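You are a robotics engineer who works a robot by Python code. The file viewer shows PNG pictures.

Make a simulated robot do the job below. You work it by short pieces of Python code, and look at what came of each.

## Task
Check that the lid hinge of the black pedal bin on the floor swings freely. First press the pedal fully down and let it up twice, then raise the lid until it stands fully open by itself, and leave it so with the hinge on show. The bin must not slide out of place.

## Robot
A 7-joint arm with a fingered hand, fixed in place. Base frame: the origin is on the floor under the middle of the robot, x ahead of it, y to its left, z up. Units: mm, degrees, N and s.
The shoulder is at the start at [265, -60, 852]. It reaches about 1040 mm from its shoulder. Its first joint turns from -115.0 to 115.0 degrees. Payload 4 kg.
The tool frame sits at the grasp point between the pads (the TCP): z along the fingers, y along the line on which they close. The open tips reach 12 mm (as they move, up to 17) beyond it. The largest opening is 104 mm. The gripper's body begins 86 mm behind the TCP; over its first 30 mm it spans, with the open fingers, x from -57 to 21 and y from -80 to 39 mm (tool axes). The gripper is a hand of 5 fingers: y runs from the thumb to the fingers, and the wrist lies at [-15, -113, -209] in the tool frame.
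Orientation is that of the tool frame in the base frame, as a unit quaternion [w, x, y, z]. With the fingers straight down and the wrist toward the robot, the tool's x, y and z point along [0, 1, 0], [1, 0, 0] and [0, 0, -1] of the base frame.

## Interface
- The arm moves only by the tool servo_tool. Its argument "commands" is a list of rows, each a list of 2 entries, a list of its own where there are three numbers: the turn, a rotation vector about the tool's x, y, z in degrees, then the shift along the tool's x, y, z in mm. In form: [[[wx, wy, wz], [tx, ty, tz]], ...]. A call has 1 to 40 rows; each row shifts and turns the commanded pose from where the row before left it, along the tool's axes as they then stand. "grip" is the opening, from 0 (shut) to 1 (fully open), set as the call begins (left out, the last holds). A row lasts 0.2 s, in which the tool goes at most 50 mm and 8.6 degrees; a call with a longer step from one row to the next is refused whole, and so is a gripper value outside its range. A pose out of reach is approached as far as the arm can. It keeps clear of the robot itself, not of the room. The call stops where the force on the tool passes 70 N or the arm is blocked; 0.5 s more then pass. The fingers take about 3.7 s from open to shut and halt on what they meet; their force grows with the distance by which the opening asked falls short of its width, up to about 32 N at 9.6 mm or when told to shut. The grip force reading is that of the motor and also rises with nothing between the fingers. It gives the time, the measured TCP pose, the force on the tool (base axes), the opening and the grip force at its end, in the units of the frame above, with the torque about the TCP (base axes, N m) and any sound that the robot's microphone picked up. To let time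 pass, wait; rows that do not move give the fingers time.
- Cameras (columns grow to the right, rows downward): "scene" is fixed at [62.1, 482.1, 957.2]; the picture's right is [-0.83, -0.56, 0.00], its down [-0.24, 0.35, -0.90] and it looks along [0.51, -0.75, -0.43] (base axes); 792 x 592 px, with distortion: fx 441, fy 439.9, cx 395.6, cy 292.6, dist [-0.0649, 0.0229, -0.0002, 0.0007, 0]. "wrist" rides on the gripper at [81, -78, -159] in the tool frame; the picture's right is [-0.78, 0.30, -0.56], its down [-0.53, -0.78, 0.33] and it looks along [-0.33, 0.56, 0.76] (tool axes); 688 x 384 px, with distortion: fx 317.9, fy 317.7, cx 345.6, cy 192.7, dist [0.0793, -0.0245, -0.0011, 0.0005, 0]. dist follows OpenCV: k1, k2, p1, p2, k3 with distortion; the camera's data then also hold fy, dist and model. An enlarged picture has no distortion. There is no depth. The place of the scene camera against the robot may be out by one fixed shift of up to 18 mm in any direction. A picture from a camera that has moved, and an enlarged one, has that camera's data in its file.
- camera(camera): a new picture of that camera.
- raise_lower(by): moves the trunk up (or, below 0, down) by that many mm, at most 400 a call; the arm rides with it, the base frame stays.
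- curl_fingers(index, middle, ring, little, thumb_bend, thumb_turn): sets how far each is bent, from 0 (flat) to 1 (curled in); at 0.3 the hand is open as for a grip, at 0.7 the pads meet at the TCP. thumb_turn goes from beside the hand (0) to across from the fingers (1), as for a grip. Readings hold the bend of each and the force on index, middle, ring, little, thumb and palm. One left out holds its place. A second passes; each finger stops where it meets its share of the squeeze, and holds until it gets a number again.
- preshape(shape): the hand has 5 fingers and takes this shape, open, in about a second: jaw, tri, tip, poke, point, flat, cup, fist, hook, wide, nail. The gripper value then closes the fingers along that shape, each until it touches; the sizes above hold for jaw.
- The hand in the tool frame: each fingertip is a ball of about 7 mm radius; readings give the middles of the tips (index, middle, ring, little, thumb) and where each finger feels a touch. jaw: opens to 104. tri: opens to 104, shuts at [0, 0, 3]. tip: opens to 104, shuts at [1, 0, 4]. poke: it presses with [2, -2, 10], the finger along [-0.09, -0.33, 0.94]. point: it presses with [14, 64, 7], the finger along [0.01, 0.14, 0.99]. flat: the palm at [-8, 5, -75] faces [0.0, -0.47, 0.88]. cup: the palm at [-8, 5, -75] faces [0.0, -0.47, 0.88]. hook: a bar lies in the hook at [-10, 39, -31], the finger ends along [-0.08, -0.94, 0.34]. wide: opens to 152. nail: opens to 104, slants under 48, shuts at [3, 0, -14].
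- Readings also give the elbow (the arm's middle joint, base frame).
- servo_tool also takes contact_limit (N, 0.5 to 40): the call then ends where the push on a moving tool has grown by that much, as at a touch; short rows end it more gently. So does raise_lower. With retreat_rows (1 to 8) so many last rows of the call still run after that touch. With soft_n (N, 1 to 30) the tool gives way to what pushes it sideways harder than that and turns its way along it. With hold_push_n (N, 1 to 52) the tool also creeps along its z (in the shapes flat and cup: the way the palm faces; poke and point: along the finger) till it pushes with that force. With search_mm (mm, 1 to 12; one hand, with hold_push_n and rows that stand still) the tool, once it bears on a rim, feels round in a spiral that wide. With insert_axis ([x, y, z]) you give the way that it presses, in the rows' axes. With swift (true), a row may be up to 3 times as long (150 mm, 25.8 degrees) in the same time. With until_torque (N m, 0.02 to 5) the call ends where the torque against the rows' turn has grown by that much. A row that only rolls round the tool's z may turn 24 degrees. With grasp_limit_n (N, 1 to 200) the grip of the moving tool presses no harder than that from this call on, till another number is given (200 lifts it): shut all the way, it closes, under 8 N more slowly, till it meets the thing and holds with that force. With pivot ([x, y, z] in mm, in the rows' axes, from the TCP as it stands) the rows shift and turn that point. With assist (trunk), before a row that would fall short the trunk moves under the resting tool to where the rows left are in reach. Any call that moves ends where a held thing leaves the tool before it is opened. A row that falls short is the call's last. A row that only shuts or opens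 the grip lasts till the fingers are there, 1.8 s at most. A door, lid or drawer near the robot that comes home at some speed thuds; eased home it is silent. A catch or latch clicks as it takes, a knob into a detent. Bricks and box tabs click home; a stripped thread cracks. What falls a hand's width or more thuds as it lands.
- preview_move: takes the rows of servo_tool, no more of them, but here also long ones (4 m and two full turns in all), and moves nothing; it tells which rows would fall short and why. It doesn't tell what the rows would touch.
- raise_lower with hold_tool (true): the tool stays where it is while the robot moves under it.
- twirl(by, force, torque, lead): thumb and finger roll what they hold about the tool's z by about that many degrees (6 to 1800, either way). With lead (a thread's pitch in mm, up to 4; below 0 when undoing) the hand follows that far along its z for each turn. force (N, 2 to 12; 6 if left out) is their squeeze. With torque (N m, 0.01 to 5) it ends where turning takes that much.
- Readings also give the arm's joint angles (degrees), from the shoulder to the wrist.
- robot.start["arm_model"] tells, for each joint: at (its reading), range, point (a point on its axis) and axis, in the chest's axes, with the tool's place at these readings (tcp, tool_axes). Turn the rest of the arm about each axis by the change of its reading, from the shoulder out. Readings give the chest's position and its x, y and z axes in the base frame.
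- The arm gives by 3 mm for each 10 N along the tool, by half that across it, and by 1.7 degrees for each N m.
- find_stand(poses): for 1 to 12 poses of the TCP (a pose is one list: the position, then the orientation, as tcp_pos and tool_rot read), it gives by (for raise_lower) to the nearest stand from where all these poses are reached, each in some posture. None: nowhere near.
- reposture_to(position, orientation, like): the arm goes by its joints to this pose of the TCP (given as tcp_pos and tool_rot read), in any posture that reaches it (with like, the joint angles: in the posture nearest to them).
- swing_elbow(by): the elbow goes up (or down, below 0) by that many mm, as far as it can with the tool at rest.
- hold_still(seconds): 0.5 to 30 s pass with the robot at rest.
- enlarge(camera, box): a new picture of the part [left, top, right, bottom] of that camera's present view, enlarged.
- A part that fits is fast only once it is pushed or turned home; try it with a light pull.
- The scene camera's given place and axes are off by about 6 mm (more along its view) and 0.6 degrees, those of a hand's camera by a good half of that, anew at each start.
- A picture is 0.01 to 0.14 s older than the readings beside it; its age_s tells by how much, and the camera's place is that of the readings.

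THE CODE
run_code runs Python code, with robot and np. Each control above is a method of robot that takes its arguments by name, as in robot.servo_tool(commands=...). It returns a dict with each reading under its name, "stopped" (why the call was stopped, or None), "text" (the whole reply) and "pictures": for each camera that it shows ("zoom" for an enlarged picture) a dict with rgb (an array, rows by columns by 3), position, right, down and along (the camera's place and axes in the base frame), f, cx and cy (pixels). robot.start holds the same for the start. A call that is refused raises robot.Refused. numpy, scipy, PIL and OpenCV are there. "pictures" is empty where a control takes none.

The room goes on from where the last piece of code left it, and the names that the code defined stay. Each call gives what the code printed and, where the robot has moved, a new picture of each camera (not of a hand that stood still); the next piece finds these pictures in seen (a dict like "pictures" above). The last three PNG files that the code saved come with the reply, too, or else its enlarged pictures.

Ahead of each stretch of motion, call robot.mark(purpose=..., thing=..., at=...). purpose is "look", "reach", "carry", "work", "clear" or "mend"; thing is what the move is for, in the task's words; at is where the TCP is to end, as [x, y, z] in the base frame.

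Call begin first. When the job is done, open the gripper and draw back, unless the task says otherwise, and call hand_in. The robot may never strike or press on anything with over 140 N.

Request:
begin()

```text
The code runs in /workdir/runs/start0.
time: 0.0
tcp_pos: [295.2, -533.4, 768.3]
tool_rot: [0.0, 0.707, 0.707, 0.0]
wrist_force: [-0.8, -0.4, 0.8]
moment: [0.0, -0.03, 0.0]
opening: 103.6
gripper_force: 0.0
shape: jaw
bend: [0.3, 0.3, 0.3, 0.3, 0.3, 0.97]
finger forces: [0.0, 0.0, 0.1, 0.0, 0.1, 0.1]
fingertips: [[5.4, 57.9, 2.9], [-10.9, 58.6, 4.1], [-28.1, 59.7, -0.6], [-42.6, 57.1, -18.6], [-0.5, -59.4, 1.5]]
joint angles: [64.5, 30.7, -45.3, 112.8, -120.5, -74.5, 39.0]
elbow: [343.9, -289.5, 1202.4]
trunk travel left (down, up): [-387.0, 523.0]
chest position: [265.6, -1.1, 852.3]
chest axes: [[1.0, 0.0, -0.0008], [0.0, 1.0, 0.0011], [0.0008, -0.0011, 1.0]]
at 0 s; pictures: scene, wrist
```

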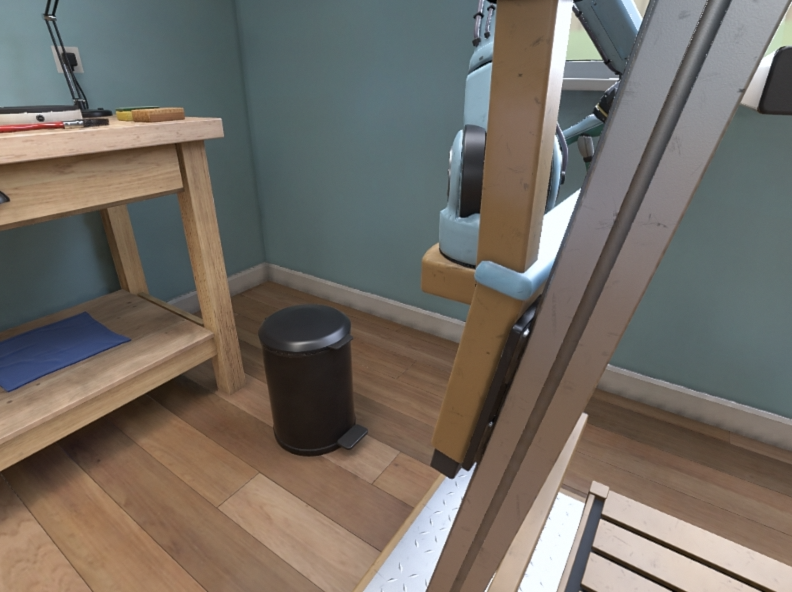

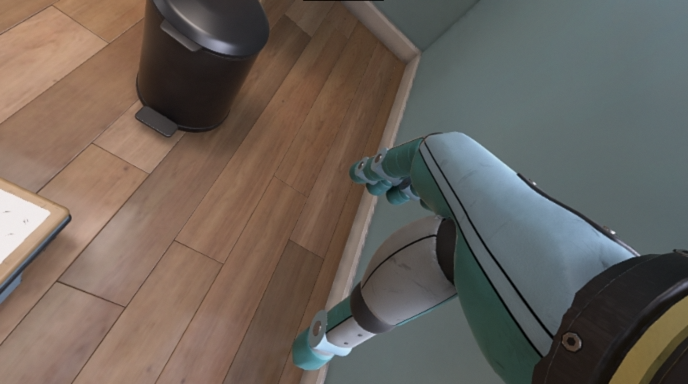

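```python
import json
s=robot.start
for k,v in s.items():
    if k not in('pictures',): print(k,':',v)
for c,p in s['pictures'].items():
    print(c,{k:v for k,v in p.items() if k!='rgb'})
z1=robot.enlarge(camera='scene',box=[230,285,400,475])
z2=robot.enlarge(camera='wrist',box=[110,0,290,150])
for z in(z1,z2):
    p=z['pictures']['zoom'];print({k:v for k,v in p.items() if k!='rgb'},p['rgb'].shape)
```

```text
stopped : None
text : time: 0.0
tcp_pos: [295.2, -533.4, 768.3]
tool_rot: [0.0, 0.707, 0.707, 0.0]
wrist_force: [-0.8, -0.4, 0.8]
moment: [0.0, -0.03, 0.0]
opening: 103.6
gripper_force: 0.0
shape: jaw
bend: [0.3, 0.3, 0.3, 0.3, 0.3, 0.97]
finger forces: [0.0, 0.0, 0.1, 0.0, 0.1, 0.1]
fingertips: [[5.4, 57.9, 2.9], [-10.9, 58.6, 4.1], [-28.1, 59.7, -0.6], [-42.6, 57.1, -18.6], [-0.5, -59.4, 1.5]]
joint angles: [64.5, 30.7, -45.3, 112.8, -120.5, -74.5, 39.0]
elbow: [343.9, -289.5, 1202.4]
trunk travel left (down, up): [-387.0, 523.0]
chest position: [265.6, -1.1, 852.3]
chest axes: [[1.0, 0.0, -0.0008], [0.0, 1.0, 0.0011], [0.0008, -0.0011, 1.0]]
time : 0.0
tcp_pos : [295.2, -533.4, 768.3]
tool_rot : [0.0, 0.707, 0.707, 0.0]
wrist_force : [-0.8, -0.4, 0.8]
moment : [0.0, -0.03, 0.0]
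opening : 103.6
gripper_force : 0.0
shape : jaw
bend : [0.3, 0.3, 0.3, 0.3, 0.3, 0.97]
finger forces : [0.0, 0.0, 0.1, 0.0, 0.1, 0.1]
fingertips : [[5.4, 57.9, 2.9], [-10.9, 58.6, 4.1], [-28.1, 59.7, -0.6], [-42.6, 57.1, -18.6], [-0.5, -59.4, 1.5]]
joint angles : [64.5, 30.7, -45.3, 112.8, -120.5, -74.5, 39.0]
elbow : [343.9, -289.5, 1202.4]
trunk travel left (down, up) : [-387.0, 523.0]
chest position : [265.6, -1.1, 852.3]
chest axes : [[1.0, 0.0, -0.0008], [0.0, 1.0, 0.0011], [0.0008, -0.0011, 1.0]]
arm_model : {'at': [64.49, 30.74, -45.31, 112.77, -120.48, -74.46, 39.02], 'range': [[-112.0, 112.0], [-18.0, 155.0], [-147.0, 147.0], [2.0, 147.0], [-164.0, 164.0], [-115.0, 115.0], [-172.0, 172.0]], 'point': [[-0.6, -59.2, -99.4], [-0.6, -59.1, 0.6], [27.3, -117.7, 110.0], [77.2, -288.4, 351.0], [26.9, -391.8, 297.3], [-84.7, -547.1, 127.6], [-42.5, -547.1, 71.7]], 'axis': [[0.0008, -0.0011, -1.0], [0.9025, 0.4306, 0.0002], [0.2195, -0.4604, 0.8601], [0.8981, -0.249, -0.3624], [-0.4363, -0.6075, -0.6638], [-0.5029, 0.7763, -0.38], [0.602, -0.0009, -0.7985]], 'slides': [False, False, False, False, False, False, False], 'tcp': [28.8, -532.3, -81.6], 'tool_axes': [[-0.0002, 1.0, -0.0013], [1.0, 0.0002, 0.0003], [0.0003, -0.0013, -1.0]]}
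scene {'position': array([ 62.1, 482.1, 957.2]), 'right': array([-0.829 , -0.5592,  0.    ]), 'down': array([-0.2388,  0.3541, -0.9042]), 'along': array([ 0.5056, -0.7496, -0.4271]), 'f': 441.0, 'cx': 395.6, 'cy': 292.6, 'fy': 439.9, 'dist': array([-0.0649,  0.0229, -0.0002,  0.0007,  0.    ]), 'model': 'radial', 'age_s': 0.064}
wrist {'position': array([ 215.8, -452.3,  927.3]), 'right': array([ 0.298 , -0.7771,  0.5544]), 'down': array([-0.7768, -0.535 , -0.3322]), 'along': array([ 0.5548, -0.3316, -0.763 ]), 'f': 317.9, 'cx': 345.6, 'cy': 192.7, 'fy': 317.7, 'dist': array([ 0.0793, -0.0245, -0.0011,  0.0005,  0.    ]), 'model': 'radial', 'age_s': 0.044}
{'position': array([ 62.1, 482.1, 957.2]), 'right': array([-0.829 , -0.5592,  0.    ]), 'down': array([-0.2388,  0.3541, -0.9042]), 'along': array([ 0.5056, -0.7496, -0.4271]), 'f': 1334.2, 'cx': 644.9, 'cy': 23.2, 'age_s': 0.064} (588, 792, 3)
{'position': array([ 215.8, -452.3,  927.3]), 'right': array([ 0.298 , -0.7771,  0.5544]), 'down': array([-0.7768, -0.535 , -0.3322]), 'along': array([ 0.5548, -0.3316, -0.763 ]), 'f': 830.2, 'cx': 712.0, 'cy': 489.5, 'age_s': 0.044} (382, 688, 3)
at 0 s; pictures: 002_zoom.png, 003_zoom.png
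```

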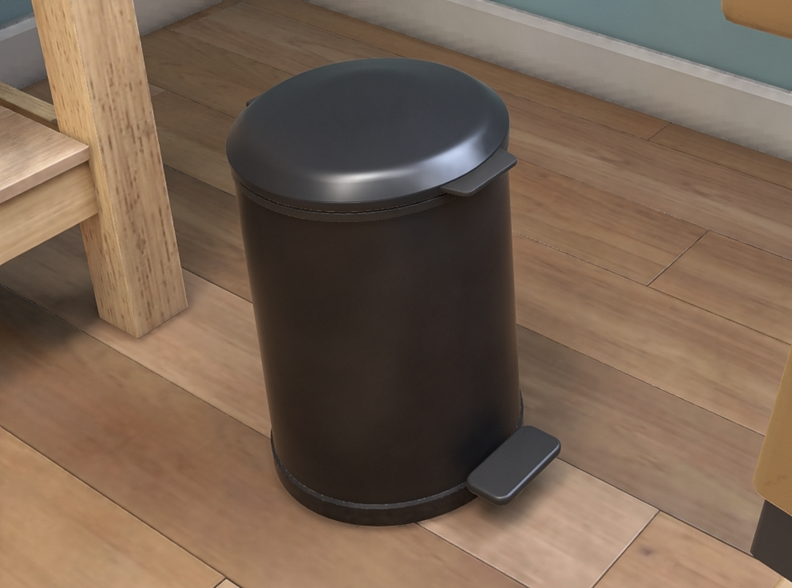

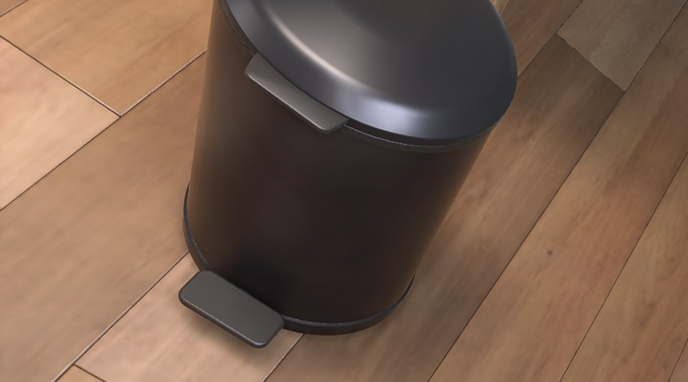

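```python
from PIL import Image
def ray(p,u,v):
    import cv2
    if 'dist' in p:
        K=np.array([[p['f'],0,p['cx']],[0,p.get('fy',p['f']),p['cy']],[0,0,1]])
        x,y=cv2.undistortPoints(np.array([[[u,v]]],float),K,np.array(p['dist'],float))[0,0]
    else:
        x=(u-p['cx'])/p['f'];y=(v-p['cy'])/p['f']
    d=x*np.array(p['right'])+y*np.array(p['down'])+np.array(p['along'])
    return np.array(p['position'],float),d/np.linalg.norm(d)
def onz(p,u,v,z):
    o,d=ray(p,u,v);return o+d*(z-o[2])/d[2]
def tri(*rs):
    A=np.zeros((3,3));b=np.zeros(3)
    for o,d in rs:
        M=np.eye(3)-np.outer(d,d);A+=M;b+=M@o
    X=np.linalg.solve(A,b)
    return X,[round(float(np.linalg.norm(np.cross(X-o,d))),1) for o,d in rs]
def proj(p,X):
    X=np.atleast_2d(X)-np.array(p['position'])
    x=X@np.array(p['right']);y=X@np.array(p['down']);z=X@np.array(p['along'])
    x=x/z;y=y/z
    if 'dist' in p:
        k1,k2,p1,p2,k3=p['dist'];r=x*x+y*y;g=1+k1*r+k2*r*r+k3*r**3
        x,y=x*g+2*p1*x*y+p2*(r+2*x*x),y*g+p1*(r+2*y*y)+2*p2*x*y
    return np.stack([x*p['f']+p['cx'],y*p.get('fy',p['f'])+p['cy']],1)
S1=z1['pictures']['zoom'];W1=z2['pictures']['zoom']
S2=robot.enlarge(camera='scene',box=[290,380,422,479])['pictures']['zoom']
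S3=robot.enlarge(camera='scene',box=[245,285,377,384])['pictures']['zoom']
W2=robot.enlarge(camera='wrist',box=[115,85,230,149])['pictures']['zoom']
```

```text
at 0 s; pictures: 004_zoom.png, 005_zoom.png, 006_zoom.png
```

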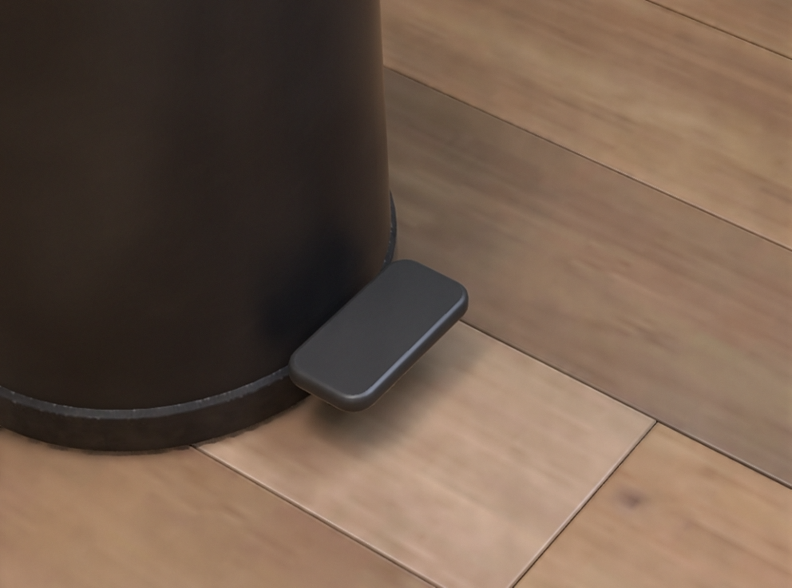

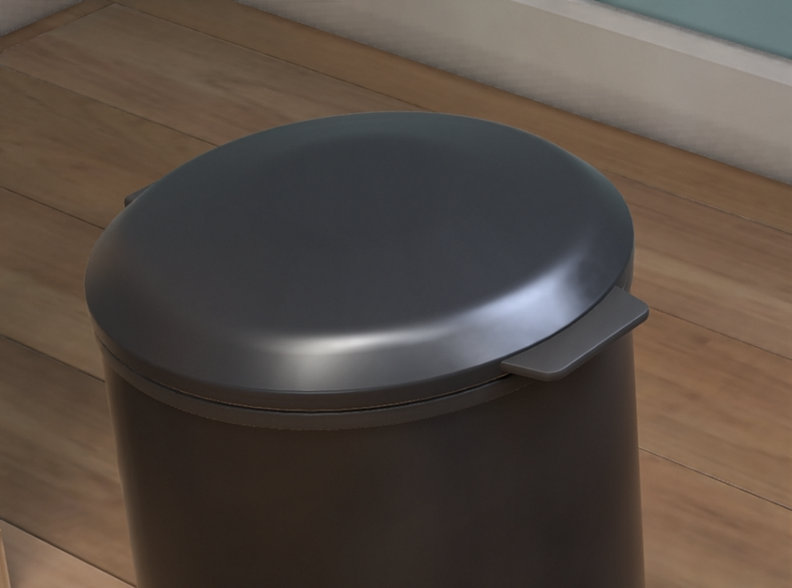

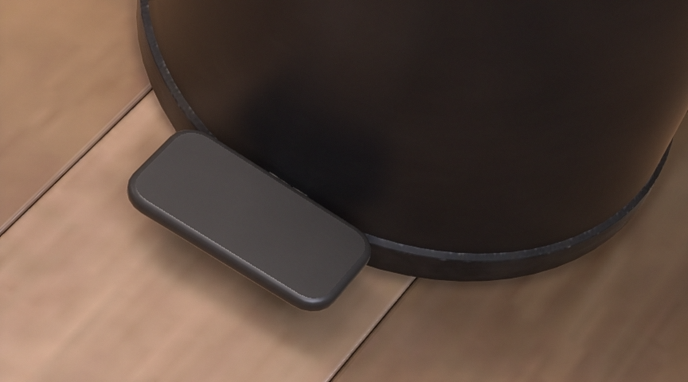

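```python
W3=robot.enlarge(camera='wrist',box=[145,0,275,72])['pictures']['zoom']
S0=s['pictures']['scene'];W0=s['pictures']['wrist']
# pedal top corners (virtual sharp corners)
print('pedal front +y',tri(ray(S2,353,404),ray(W2,124,189)))
print('pedal front -y',tri(ray(S2,473,290),ray(W2,317,308)))
print('pedal back +y',tri(ray(S2,284,366),ray(W2,187,124)))
print('pedal back -y',tri(ray(S2,402,254),ray(W2,377,240)))
print('pedal centre',tri(ray(S2,379,328),ray(W2,251,215)))
# floor joints
print('floor',onz(S1,659,511,0),onz(W1,76,365,0), onz(W0,93,143,0), onz(W0,150,173,0), onz(S0,400,452,0), onz(S0,373,484,0))
print('floor2',onz(S0,259,473,0),onz(W1,121,115,0))
print('tab +y',tri(ray(S3,551,377),ray(W1,243,72)))
print('tab -y',tri(ray(S3,653,309),ray(W1,326,133)))
```

```text
pedal front +y (array([ 679.98197067, -201.94052955,   42.97245502]), [2.4, 2.4])
pedal front -y (array([ 677.32419692, -292.35309419,   46.61014325]), [1.6, 1.6])
pedal back +y (array([ 723.75684546, -201.60699048,   43.97501008]), [1.7, 1.7])
pedal back -y (array([ 723.6425421 , -292.58654762,   46.91853133]), [1.1, 1.1])
pedal centre (array([ 700.7436985 , -246.33967111,   45.2658236 ]), [1.6, 1.6])
floor [ 579.46803358 -308.79627602    0.        ] [ 576.81145421 -172.00530225    0.        ] [ 577.15382768 -172.41630317    0.        ] [ 580.01517109 -308.27889468    0.        ] [ 580.2459209  -308.59692667    0.        ] [ 576.46814041 -172.59699734    0.        ]
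floor2 [856.31169218 -24.52201234   0.        ] [853.50521238 -26.34647543   0.        ]
tab +y (array([ 708.30172896, -214.2925064 ,  354.61443606]), [2.3, 2.3])
tab -y (array([ 707.46406292, -282.49748487,  354.76110709]), [2.1, 2.1])
at 0 s; pictures: 007_zoom.png
```

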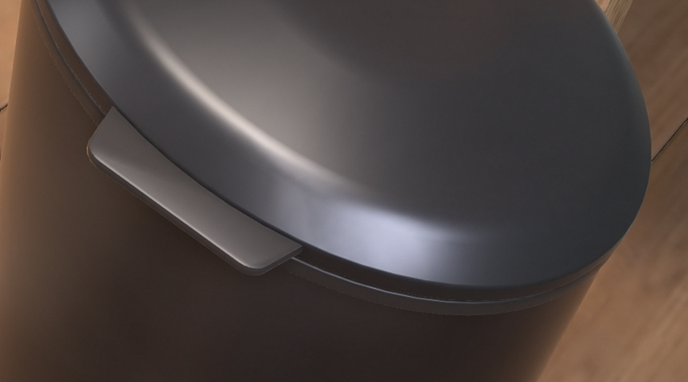

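```python
from scipy.optimize import least_squares
print('tab +y',tri(ray(S3,551,377),ray(W3,84,151)))
print('tab -y',tri(ray(S3,653,309),ray(W3,254,273)))
print('tab root +y',tri(ray(S3,500,361),ray(W3,113,106)))
print('tab root -y',tri(ray(S3,616,285),ray(W3,303,247)))
def fitc(P):
    P=np.array(P)
    r=least_squares(lambda c:np.hypot(P[:,0]-c[0],P[:,1]-c[1])-c[2],[P[:,0].mean(),P[:,1].mean(),110]);return r.x,np.round(r.fun,1)
print('base',fitc([onz(S1,*q,0) for q in[(274,470),(290,496),(330,518),(380,526),(420,521),(460,506)]]+[onz(W2,*q,0) for q in[(139,40),(152,88),(170,122),(380,269),(418,278),(480,281),(560,267),(620,232),(660,180)]]))
for z in(350,355,360):
    print('lid',z,fitc([onz(S3,*q,z) for q in[(86,290),(100,327),(150,364),(220,388),(300,398),(400,391),(480,368),(625,270),(633,235)]]+[onz(W3,*q,z) for q in[(50,8),(75,58),(110,100),(320,254),(400,280),(500,289),(580,270),(630,215),(651,150)]]))
print('hinge block',[onz(S3,126,198,z) for z in (345,355,365)])
# robot base
print('base plate',tri(ray(S0,449,470),ray(W0,71,212)), [onz(W0,71,212,z) for z in (0,50,100,150,200)])
print([onz(S0,357,590,z) for z in (0,50,100,150,200)],[onz(S0,441,475,z) for z in (0,50,100,150,200)])
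print('table leg',onz(S1,138,338,0),onz(S1,188,308,0),onz(S1,100,317,0))
print('wall',onz(S0,270,281,0),onz(S0,460,343,0),onz(W0,408,63,0),onz(W0,345,250,0))
```

```text
tab +y (array([ 708.44937871, -214.76052397,  354.01451697]), [2.6, 2.6])
tab -y (array([ 707.22502249, -282.05458605,  355.20256108]), [2.0, 2.0])
tab root +y (array([ 733.22994194, -210.081291  ,  355.71776026]), [2.6, 2.6])
tab root -y (array([ 732.57295401, -287.41981424,  356.119178  ]), [2.5, 2.5])
base (array([ 853.69150508, -247.97917513,  124.57028555]), array([ 2.2,  0.4, -2.9, -3.1, -3.5, -4. ,  3.1,  3.5,  3.3,  1.3,  1.5,
        0.2, -0.3, -1.1, -0.6]))
lid 350 (array([ 854.45871731, -250.46748471,  122.13624818]), array([ 5.1,  2.2, -2.1, -3.9, -4. , -4.5, -7.1, -0.5,  2. ,  4.7,  5.4,
        3.8,  2.5,  1.5,  0. , -0.5, -3.6, -1. ]))
lid 355 (array([ 851.27884552, -248.46616823,  123.86668992]), array([ 3.1,  1.6, -1.1, -1.9, -1.6, -2.1, -5.2, -2.2, -1.1,  1.5,  2.9,
        2. ,  3.2,  2.7,  1.7,  1. , -2.9, -1.5]))
lid 360 (array([ 848.24002231, -246.45543629,  125.75841588]), array([ 1. ,  1. , -0.3,  0. ,  0.8,  0.3, -3.2, -3.7, -4.1, -1.7,  0.5,
        0.3,  3.9,  4. ,  3.2,  2.4, -2.2, -2.1]))
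hinge block [array([1002.91682539, -233.46897582,  345.        ]), array([ 987.54902361, -221.78049206,  355.        ]), array([ 972.18122182, -210.0920083 ,  365.        ])]
base plate (array([ 397.19713917, -259.98802243,   80.29552138]), [2.8, 2.8]) [array([ 411.25370938, -242.41036105,    0.        ]), array([ 400.71484875, -253.72760676,   50.        ]), array([ 390.17598811, -265.04485248,  100.        ]), array([ 379.63712747, -276.36209819,  150.        ]), array([ 369.09826683, -287.6793439 ,  200.        ])]
[array([438.11385291,  71.10910933,   0.        ]), array([418.47251082,  92.57750103,  50.        ]), array([398.83116873, 114.04589273, 100.        ]), array([379.18982665, 135.51428442, 150.        ]), array([359.54848456, 156.98267612, 200.        ])] [array([ 441.04427499, -300.45810633,    0.        ]), array([ 421.24986029, -259.5806457 ,   50.        ]), array([ 401.45544559, -218.70318507,  100.        ]), array([ 381.66103089, -177.82572444,  150.        ]), array([ 361.8666162, -136.9482638,  200.       ])]
table leg [ 1.20429048e+03 -1.95839614e+02  1.13686838e-13] [ 1.20207196e+03 -2.62705194e+02 -1.13686838e-13] [ 1.27208539e+03 -1.95421381e+02  1.13686838e-13]
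wall [ 1.84148938e+03 -9.39652789e+02  1.13686838e-13] [ 705.54951554 -943.57959517    0.        ] [1856.29223323 -925.7836028     0.        ] [ 682.23883997 -932.27335783    0.        ]
at 0 s; pictures: none, as the robot has not moved
```

```python
from scipy.spatial.transform import Rotation as Rot, Slerp
def q2R(q): return Rot.from_quat([q[1],q[2],q[3],q[0]]).as_matrix()
def R2q(R):
    q=Rot.from_matrix(R).as_quat();return [float(q[3]),float(q[0]),float(q[1]),float(q[2])]
Rdown=np.array([[0,1,0],[1,0,0],[0,0,-1.]]).T
def ori(pitch,yaw=0,roll=0):
    return Rot.from_euler('z',yaw,degrees=True).as_matrix()@Rot.from_euler('y',-pitch,degrees=True).as_matrix()@Rdown@Rot.from_euler('z',roll,degrees=True).as_matrix()
def rows_from(p0,R0,poses):
    out=[];p,R=np.array(p0,float),R0
    for p1,R1 in poses:
        out.append([np.degrees(Rot.from_matrix(R.T@R1).as_rotvec()).round(4).tolist(),(R.T@(np.array(p1)-p)).round(3).tolist()]);p,R=np.array(p1,float),R1
    return out
def line(p0,R0,p1,R1,step=35,dang=6,ease=False,n=None):
    p0=np.array(p0,float);p1=np.array(p1,float)
    rv=Rot.from_matrix(R0.T@R1).as_rotvec()
    if n is None: n=max(1,int(np.ceil(max(np.linalg.norm(p1-p0)/step,np.degrees(np.linalg.norm(rv))/dang)*(1.5 if ease else 1))))
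    o=[]
    for i in range(1,n+1):
        t=i/n
        if ease:t=3*t*t-2*t**3
        o.append((p0+(p1-p0)*t,R0@Rot.from_rotvec(rv*t).as_matrix()))
    return o
P0=np.array(s['tcp_pos']);R0=q2R(s['tool_rot'])
Rp=ori(22)
poses=[([692,-249,80],Rp),([692,-249,20],Rp),([692,-249,80],Rp),([640,-262,285],ori(62)),([690,-262,288],ori(62)),([760,-262,475],ori(62)),([970,-262,560],ori(62))]
r=robot.preview_move(commands=rows_from(P0,R0,poses));print(r)
print(robot.find_stand(poses=[list(map(float,p))+R2q(R) for p,R in poses]))
```

```text
{'stopped': None, 'text': "would fall short: row 1, 2, 3, 4 (row 1: the arm would meet the robot's body; short by 71.0 mm and 2.0 degrees; another posture of the arm reaches the last pose; with assist the robot looks for a place from which the rows are in reach)\nfingertips at the last pose, as now bent (base frame): [[999.0, -256.0, 611.0], [1000.0, -273.0, 611.0], [997.0, -290.0, 613.0], [979.0, -305.0, 620.0], [943.0, -262.0, 508.0]]", 'would fall short': "row 1, 2, 3, 4 (row 1: the arm would meet the robot's body; short by 71.0 mm and 2.0 degrees; another posture of the arm reaches the last pose; with assist the robot looks for a place from which the rows are in reach)", 'fingertips at the last pose, as now bent (base frame)': [[999.0, -256.0, 611.0], [1000.0, -273.0, 611.0], [997.0, -290.0, 613.0], [979.0, -305.0, 620.0], [943.0, -262.0, 508.0]], 'pictures': {}}
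{'stopped': None, 'text': 'by: -200.0', 'by': -200.0, 'pictures': {}}
at 0 s; pictures: scene, wrist
```

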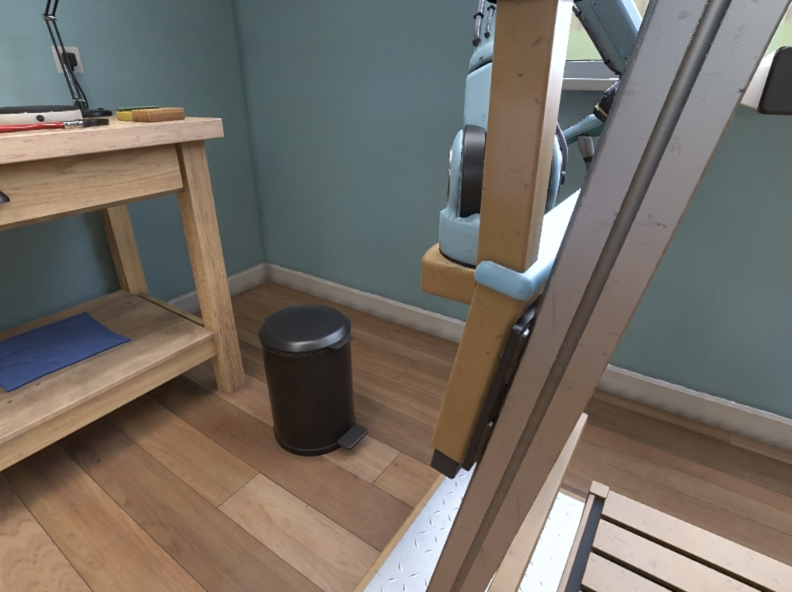

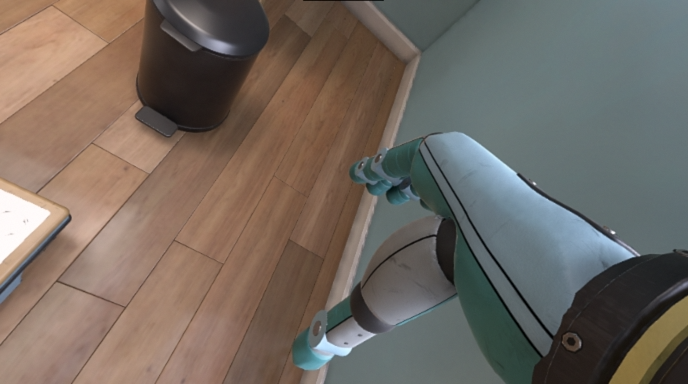

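```python
AM=s['arm_model'];at=np.array(AM['at']);rng=np.array(AM['range']);PT=np.array(AM['point']);AX=np.array(AM['axis']);AX/=np.linalg.norm(AX,axis=1)[:,None]
def fk(q,chest):
    R=np.eye(3);t=np.zeros(3);pts=[]
    for i in range(7):
        pts.append(R@PT[i]+t+chest)
        Ri=Rot.from_rotvec(AX[i]*np.radians(q[i]-at[i])).as_matrix()
        t=t+R@(PT[i]-Ri@PT[i]);R=R@Ri
    return R@np.array(AM['tcp'])+t+chest,R@np.array(AM['tool_axes']).T,np.array(pts)
def ik(p,R,q0,chest,w=0.02):
    def f(q):
        a,B,_=fk(q,chest)
        return np.r_[a-p,3*np.degrees(Rot.from_matrix(B.T@R).as_rotvec()),w*(q-q0)]
    r=least_squares(f,np.clip(q0,rng[:,0]+.01,rng[:,1]-.01),bounds=(rng[:,0],rng[:,1]));return r.x,np.linalg.norm(r.fun[:6])
def ony(p,u,v,y):
    o,d=ray(p,u,v);return o+d*(y-o[1])/d[1]
print('column',ony(S0,650,0,60),ony(S0,428,590,60))
tipP=np.array([14,63,0.])
for by in(-200,-300):
  chest=np.array([265.6-by*0.2,-1.1,852.3+by])
  for yaw in(0,25):
    q=at.copy();p=P0+chest-np.array([265.6,-1.1,852.3]);R=R0
    Rl=ori(62,yaw)
    way=[([692,-249,20],ori(22,yaw))]+[(np.array(t)-Rl@tipP,Rl) for t in([718,-248,340],[800,-248,535],[1000,-248,610])]
    print(by,yaw)
    for p1,R1 in way:
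        for pp,RR in line(p,R,p1,R1,60,10): q,e=ik(pp,RR,q,chest)
        p,R=p1,R1;pts=fk(q,chest)[2];print('  ',q.round(0),round(e,1),'elbow',pts[3].round(0),'wrist',pts[5].round(0))
for yaw in (0,25):
  for pit in (15,22,30):
    print(yaw,pit,robot.find_stand(poses=[[692,-249,10]+R2q(ori(pit,yaw))])['by'])
```

```text
column [ 117.4861617    60.         1019.88957429] [276.74586437  60.         141.08863725]
-200 0
   [ 49. 102.   3. 103. -41. -75. -21.] 0.0 elbow [ 574. -367.  530.] wrist [ 508. -264.  171.]
   [  60.   89.    3.  123.  -67. -111.  -31.] 0.0 elbow [ 520. -426.  623.] wrist [ 450. -277.  282.]
   [  58.   59.   14.  139.  -52. -100.  -20.] 0.0 elbow [ 518. -377.  842.] wrist [ 532. -277.  477.]
   [ 47.  52.  25. 117. -33. -77.  -9.] 0.0 elbow [ 559. -310.  887.] wrist [ 732. -277.  552.]
-200 25
   [ 50.  99.  -1.  95. -68. -65. -15.] 0.0 elbow [ 571. -375.  546.] wrist [ 532. -340.  171.]
   [ 64.  84.   3. 110. -90. -96. -14.] 0.0 elbow [ 492. -443.  657.] wrist [ 488. -387.  282.]
   [ 60.  57.  11. 123. -80. -90.  -1.] 0.0 elbow [ 498. -386.  849.] wrist [ 570. -387.  477.]
   [ 49.  56.  19. 100. -67. -74.  17.] 0.0 elbow [ 560. -330.  862.] wrist [ 770. -387.  552.]
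-300 0
   [ 49.  89.   0. 120. -40. -80. -22.] 0.0 elbow [ 606. -378.  518.] wrist [ 508. -264.  171.]
   [  60.   76.    0.  137.  -69. -113.  -31.] 0.0 elbow [ 534. -425.  620.] wrist [ 450. -277.  282.]
   [ 57.  40.  12. 147. -49. -97. -10.] 0.0 elbow [ 496. -310.  852.] wrist [ 532. -277.  477.]
   [ 45.  36.  21. 122. -31. -72.   1.] 0.0 elbow [ 533. -250.  873.] wrist [ 732. -277.  552.]
-300 25
   [ 50.  86.  -3. 112. -67. -68. -18.] 0.0 elbow [ 598. -387.  541.] wrist [ 532. -340.  171.]
   [ 65.  70.   2. 123. -91. -97. -13.] 0.0 elbow [ 500. -434.  657.] wrist [ 488. -387.  282.]
   [ 61.  42.   9. 130. -79. -92.   7.] 0.0 elbow [ 483. -331.  841.] wrist [ 570. -387.  477.]
   [ 48.  43.  16. 105. -66. -74.  25.] 0.0 elbow [ 543. -288.  839.] wrist [ 770. -387.  552.]
0 15 -200.0
0 22 -200.0
0 30 -200.0
25 15 -200.0
25 22 -200.0
25 30 -200.0
at 0 s; pictures: scene, wrist
```

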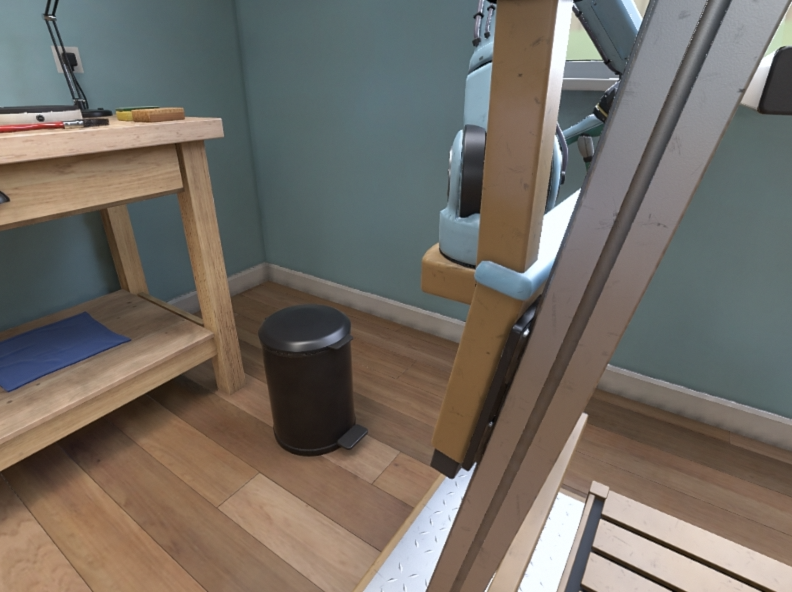

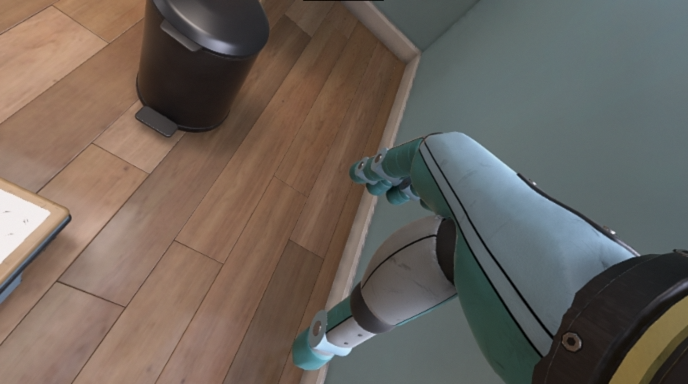

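```python
def show(r,keys=('stopped','time','tcp_pos','tool_rot','wrist_force','moment','bend','finger forces','joint angles')):
    print(r['text'] if 'text' in r else r)
robot.mark(purpose='reach',thing='pedal of the black pedal bin',at=[692,-249,85])
r=robot.raise_lower(by=-220);show(r)
r=robot.preshape(shape='poke');show(r)
Pc=np.array(r['tcp_pos']);Rc=q2R(r['tool_rot'])
Rp=ori(20,15)
print(robot.preview_move(commands=rows_from(Pc,Rc,[([690,-249,85],Rp),([690,-249,10],Rp)]))['text'])
```

```text
time: 3.2
tcp_pos: [294.5, -534.6, 549.3]
tool_rot: [-0.001, 0.707, 0.707, 0.001]
wrist_force: [0.5, -0.8, 1.2]
moment: [0.0, 0.0, 0.0]
opening: 103.6
gripper_force: 0.0
shape: jaw
bend: [0.3, 0.3, 0.3, 0.3, 0.3, 0.97]
finger forces: [0.0, 0.1, 0.1, 0.0, 0.0, 0.0]
fingertips: [[5.4, 57.9, 2.9], [-10.9, 58.6, 4.1], [-28.1, 59.7, -0.6], [-42.6, 57.1, -18.6], [-0.5, -59.4, 1.5]]
joint angles: [64.1, 35.0, -53.3, 111.1, -119.2, -81.2, 33.9]
elbow: [390.1, -313.9, 966.8]
trunk travel left (down, up): [-167.0, 743.0]
chest position: [305.8, 0.1, 631.9]
chest axes: [[1.0, 0.0, -0.0009], [0.0, 1.0, 0.0011], [0.0009, -0.0011, 1.0]]
time: 4.8
tcp_pos: [294.8, -534.2, 549.1]
tool_rot: [-0.001, 0.707, 0.707, 0.001]
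wrist_force: [-0.2, 0.4, 0.2]
moment: [0.01, 0.0, -0.02]
opening: 0.0
gripper_force: 0.1
shape: poke
bend: [0.68, 0.9, 0.91, 0.93, 1.0, 0.93]
finger forces: [0.0, 0.0, 0.1, 0.1, 0.0, 0.1]
fingertips: [[2.6, 5.7, 3.0], [-9.2, -3.4, -42.6], [-25.2, -7.4, -49.2], [-38.9, -7.6, -56.9], [13.2, 0.0, -37.5]]
joint angles: [64.1, 35.1, -53.3, 111.2, -119.1, -81.2, 33.8]
elbow: [390.1, -313.9, 966.8]
trunk travel left (down, up): [-167.0, 743.0]
chest position: [305.8, 0.1, 631.9]
chest axes: [[1.0, 0.0, -0.0009], [0.0, 1.0, 0.0011], [0.0009, -0.0011, 1.0]]
every row is in reach
fingertips at the last pose, as now bent (base frame): [[694.0, -246.0, 7.0], [674.0, -263.0, 48.0], [673.0, -280.0, 53.0], [672.0, -293.0, 60.0], [674.0, -242.0, 44.0]]
at 5 s; pictures: scene, wrist
```

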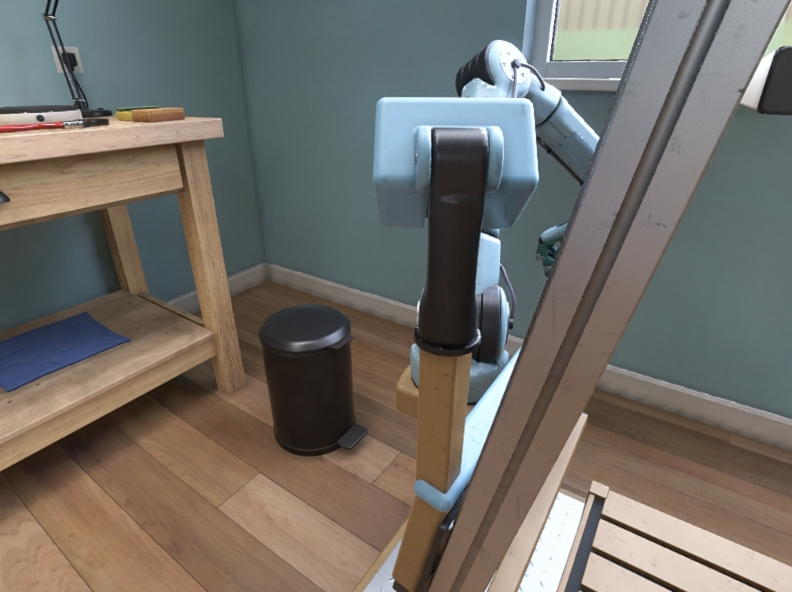

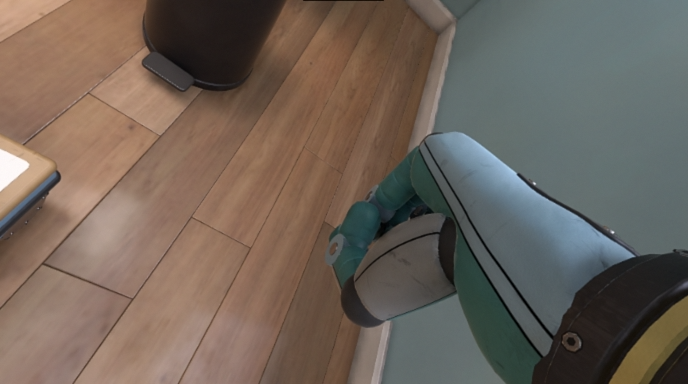

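```python
Wb=seen['wrist']
tipK=np.array([2.6,5.7,3.0])
Rp=ori(22,12)
goal=np.array([695,-247,78.])-Rp@tipK
path=line(Pc,Rc,goal,Rp,step=46,ease=True)
rows=rows_from(Pc,Rc,path);print(len(rows),robot.preview_move(commands=rows)['text'])
robot.mark(purpose='reach',thing='pedal of the black pedal bin',at=goal.round(0).tolist())
r=robot.servo_tool(commands=rows);show(r)
def tipw(r): return np.array(r['tcp_pos'])+q2R(r['tool_rot'])@np.array(r['fingertips'][0])
print(goal,R2q(Rp),tipw(r))
Z1=robot.enlarge(camera='scene',box=[290,370,422,469])['pictures']['zoom']
Z2=robot.enlarge(camera='wrist',box=[190,130,450,275])['pictures']['zoom']
print(proj(Z1,tipw(r)),proj(Z2,tipw(r)))
```

```text
23 every row is in reach
fingertips at the last pose, as now bent (base frame): [[693.0, -248.0, 76.0], [671.0, -264.0, 116.0], [669.0, -281.0, 121.0], [667.0, -294.0, 128.0], [673.0, -243.0, 112.0]]
time: 10.6
tcp_pos: [689.4, -251.0, 78.7]
tool_rot: [0.12, 0.617, 0.764, 0.147]
wrist_force: [-0.5, 0.4, 1.2]
moment: [-0.02, 0.01, 0.04]
opening: 0.0
gripper_force: 0.0
shape: poke
bend: [0.71, 0.93, 0.95, 0.96, 1.0, 1.0]
finger forces: [0.0, 0.0, 0.0, 0.0, 0.0, 0.0]
fingertips: [[2.3, 0.4, 2.7], [-9.6, -4.0, -46.7], [-25.3, -8.1, -54.9], [-36.6, -8.6, -62.2], [5.7, -3.1, -40.7]]
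joint angles: [46.1, 89.8, -2.8, 112.5, -51.1, -74.1, -18.4]
elbow: [600.4, -367.5, 593.5]
joints allow a turn about the tool's z of: [170.0, -190.0]
trunk travel left (down, up): [-167.0, 743.0]
chest position: [305.9, 0.2, 632.4]
chest axes: [[1.0, 0.0, -0.0013], [0.0, 1.0, 0.0009], [0.0013, -0.0009, 1.0]]
[ 689.2718496  -250.8756415    78.64629398] [0.1200799915861938, 0.6177580029524343, 0.7628676012727331, 0.1482864401665436] [ 690.26400778 -248.466503     76.33888088]
[[398.49564472 346.88607886]] [[387.36398529 308.24980902]]
at 11 s; pictures: scene, wrist, 024_zoom.png, 025_zoom.png
```

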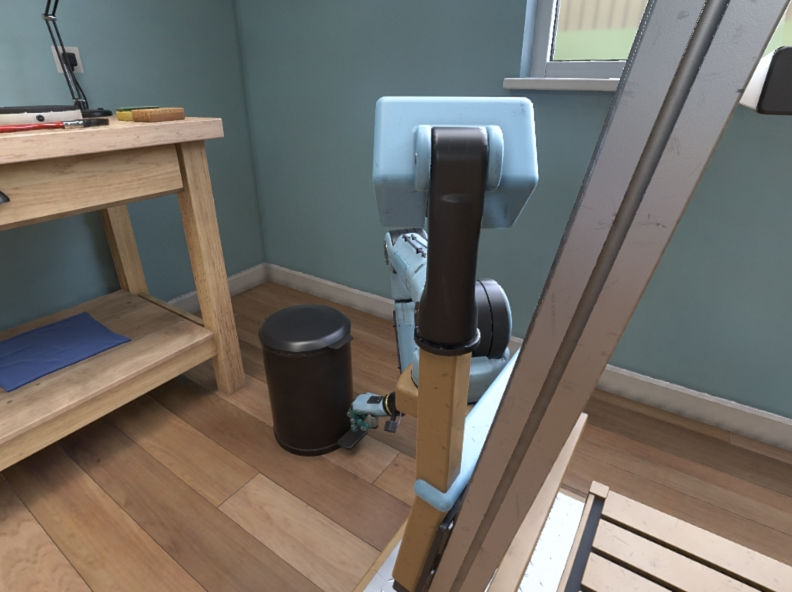

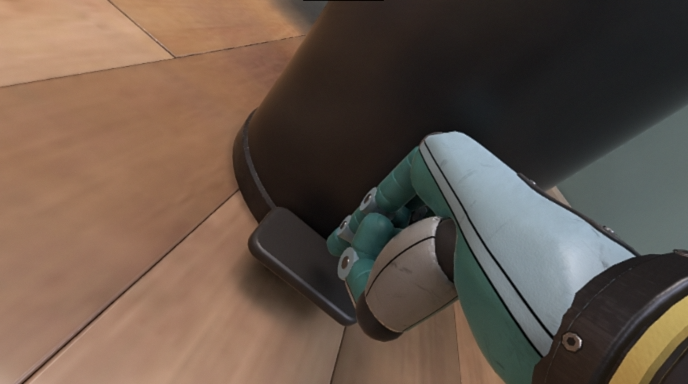

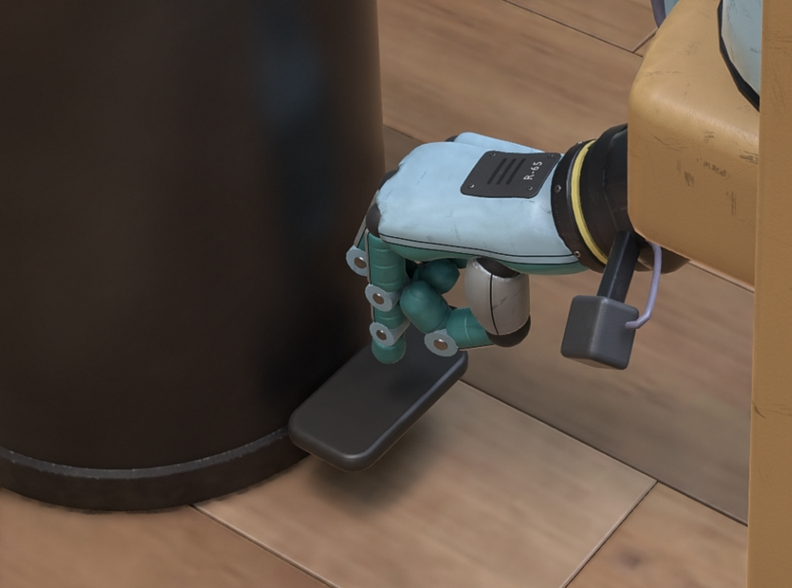

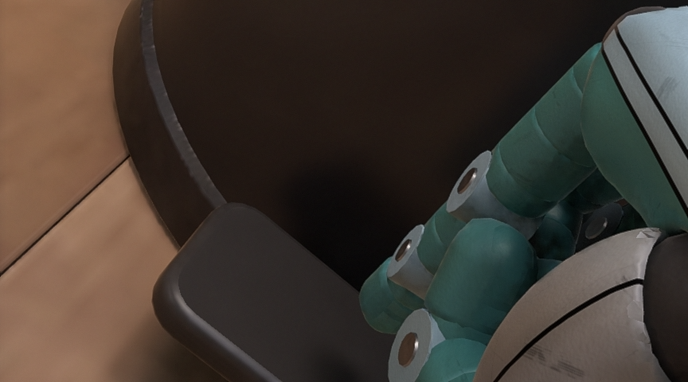

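```python
Wc=seen['wrist']
Z3=robot.enlarge(camera='wrist',box=[190,190,450,335])['pictures']['zoom']
print('front+y',tri(ray(Z2,160,295),ray(W2,124,189)),tri(ray(Z2,160,295),ray(S2,353,404)))
print('back+y',tri(ray(Z2,230,193),ray(W2,187,124)),tri(ray(Z2,230,193),ray(S2,284,366)))
for z in (40,45): print(z,onz(Z2,160,295,z),onz(Z2,230,193,z),onz(Wc,350,323,z))
print('base',[onz(Wc,*q,0).round(1) for q in [(233,155),(240,190),(258,224)]])
```

```text
front+y (array([ 669.7652758 , -206.80230538,   56.72195894]), [0.4, 0.4]) (array([ 688.12224039, -208.14247512,   35.7244946 ]), [0.3, 0.3])
back+y (array([ 717.48812761, -204.62306534,   50.79048889]), [0.7, 0.7]) (array([ 729.13618727, -205.39662236,   40.03975138]), [0.4, 0.4])
40 [ 684.59838469 -207.98534716   40.        ] [ 729.80949475 -205.57975652   40.        ] [ 683.18384151 -292.17252862   40.        ]
45 [ 680.03838518 -207.70964558   45.        ] [ 723.79762915 -205.38130576   45.        ] [ 678.66926728 -289.19332089   45.        ]
base [array([ 791. , -147.2,    0. ]), array([ 759.7, -175.1,    0. ]), array([ 741.2, -205.6,   -0. ])]
at 11 s; pictures: 027_zoom.png
```

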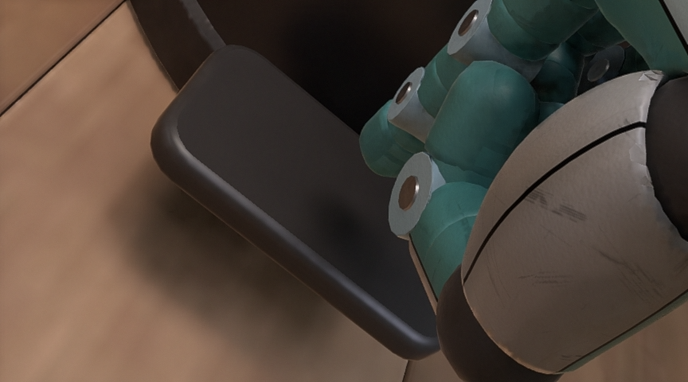

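```python
tipK=np.array([2.3,0.4,2.7])
cmdP,cmdR=goal.copy(),Rp.copy()
def go(path,**kw):
    global cmdP,cmdR,r
    r=robot.servo_tool(commands=rows_from(cmdP,cmdR,path),**kw)
    if r['stopped']: cmdP,cmdR=np.array(r['tcp_pos']),q2R(r['tool_rot'])
    else: cmdP,cmdR=np.array(path[-1][0],float),path[-1][1]
    return r
def brief(r):
    print({k:r.get(k) for k in r if k not in('text','pictures','chest axes','chest position','trunk travel left (down, up)','elbow','fingertips','opening','gripper_force','shape',"joints allow a turn about the tool's z of")},'tip',tipw(r).round(1))
def T(z,x=697): return (np.array([x,-248,z])-Rp@tipK,Rp)
robot.mark(purpose='work',thing='pedal of the black pedal bin',at=T(20)[0].round(0).tolist())
path=[T(71,692),T(66,694),T(61,696),T(56)]+[T(z) for z in np.arange(53.5,17,-2.5)]
go(path,contact_limit=14);brief(r)
Z1=robot.enlarge(camera='scene',box=[290,380,422,479])['pictures']['zoom']
Z2=robot.enlarge(camera='scene',box=[150,200,450,470])['pictures']['zoom']
```

```text
{'stopped': "stopped in row 10: the force on the tool changed by as much as was asked; the commanded pose now lies on the row's line, as far along as the tool got", 'time': 13.2, 'tcp_pos': [695.1, -251.7, 52.2], 'tool_rot': [0.121, 0.618, 0.762, 0.15], 'wrist_force': [-1.2, 0.1, 2.6], 'moment': [0.05, 0.01, -0.05], 'bend': [0.71, 0.93, 0.95, 0.96, 1.0, 1.0], 'finger forces': [2.6, 0.1, 0.0, 0.0, 0.0, 0.1], 'touch': [[3.9, 1.5, 10.4], None, None, None, None], 'joint angles': [45.8, 93.1, -2.4, 108.0, -51.1, -73.5, -17.3], 'stopped in row 10': "the force on the tool changed by as much as was asked; the commanded pose now lies on the row's line, as far along as the tool got"} tip [ 696.  -249.9   50.1]
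at 13 s; pictures: scene, wrist, 029_zoom.png, 030_zoom.png
```

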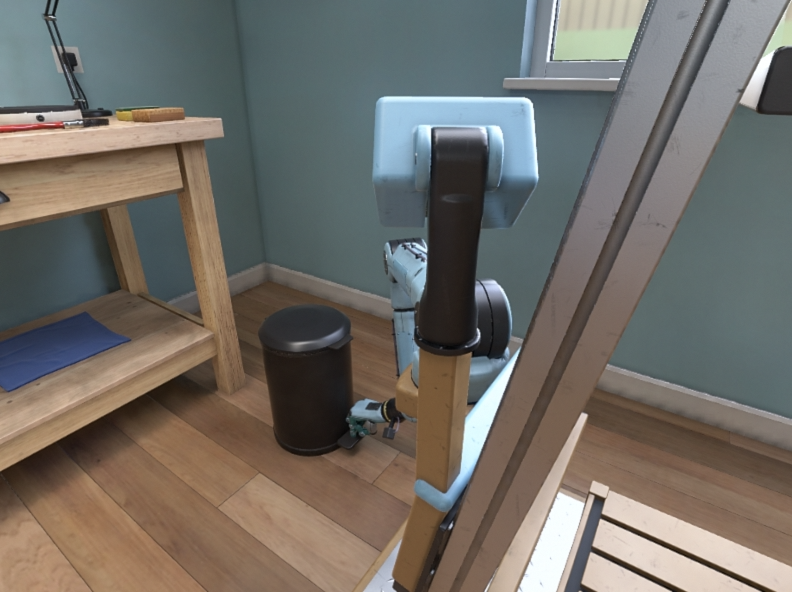

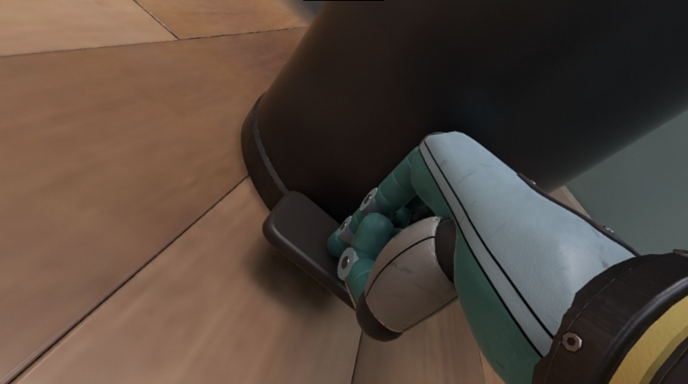

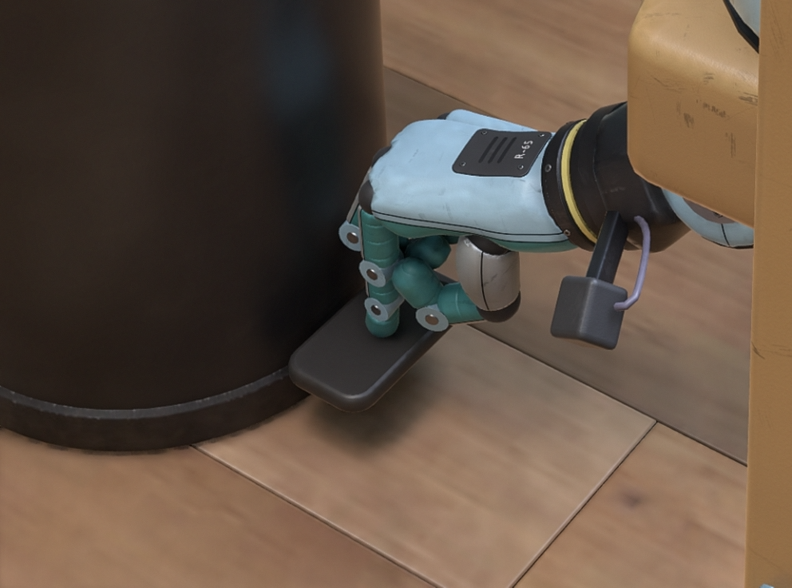

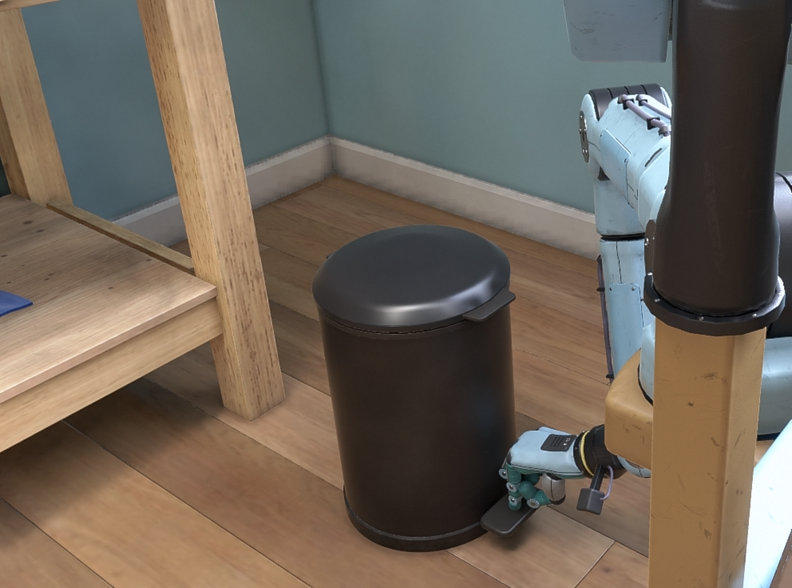

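```python
robot.mark(purpose='work',thing='pedal of the black pedal bin',at=T(20)[0].round(0).tolist())
path=[T(z) for z in np.arange(47.5,14,-2.5)]
go(path,contact_limit=36);brief(r)
Z1=robot.enlarge(camera='scene',box=[290,380,422,479])['pictures']['zoom']
Z2=robot.enlarge(camera='scene',box=[150,200,450,470])['pictures']['zoom']
```

```text
{'stopped': None, 'time': 16.6, 'tcp_pos': [696.8, -252.2, 24.2], 'tool_rot': [0.12, 0.618, 0.763, 0.147], 'wrist_force': [-3.9, -1.8, 16.0], 'moment': [0.12, -0.07, 0.01], 'bend': [0.71, 0.93, 0.95, 0.96, 1.0, 1.0], 'finger forces': [16.5, 0.0, 0.0, 0.0, 0.0, 0.1], 'touch': [[5.2, 3.6, 10.1], None, None, None, None], 'joint angles': [45.6, 96.6, -2.3, 103.5, -50.9, -72.7, -16.6], 'heard': 'click'} tip [ 697.7 -250.4   22.1]
at 17 s; pictures: scene, wrist, 033_zoom.png, 034_zoom.png
```

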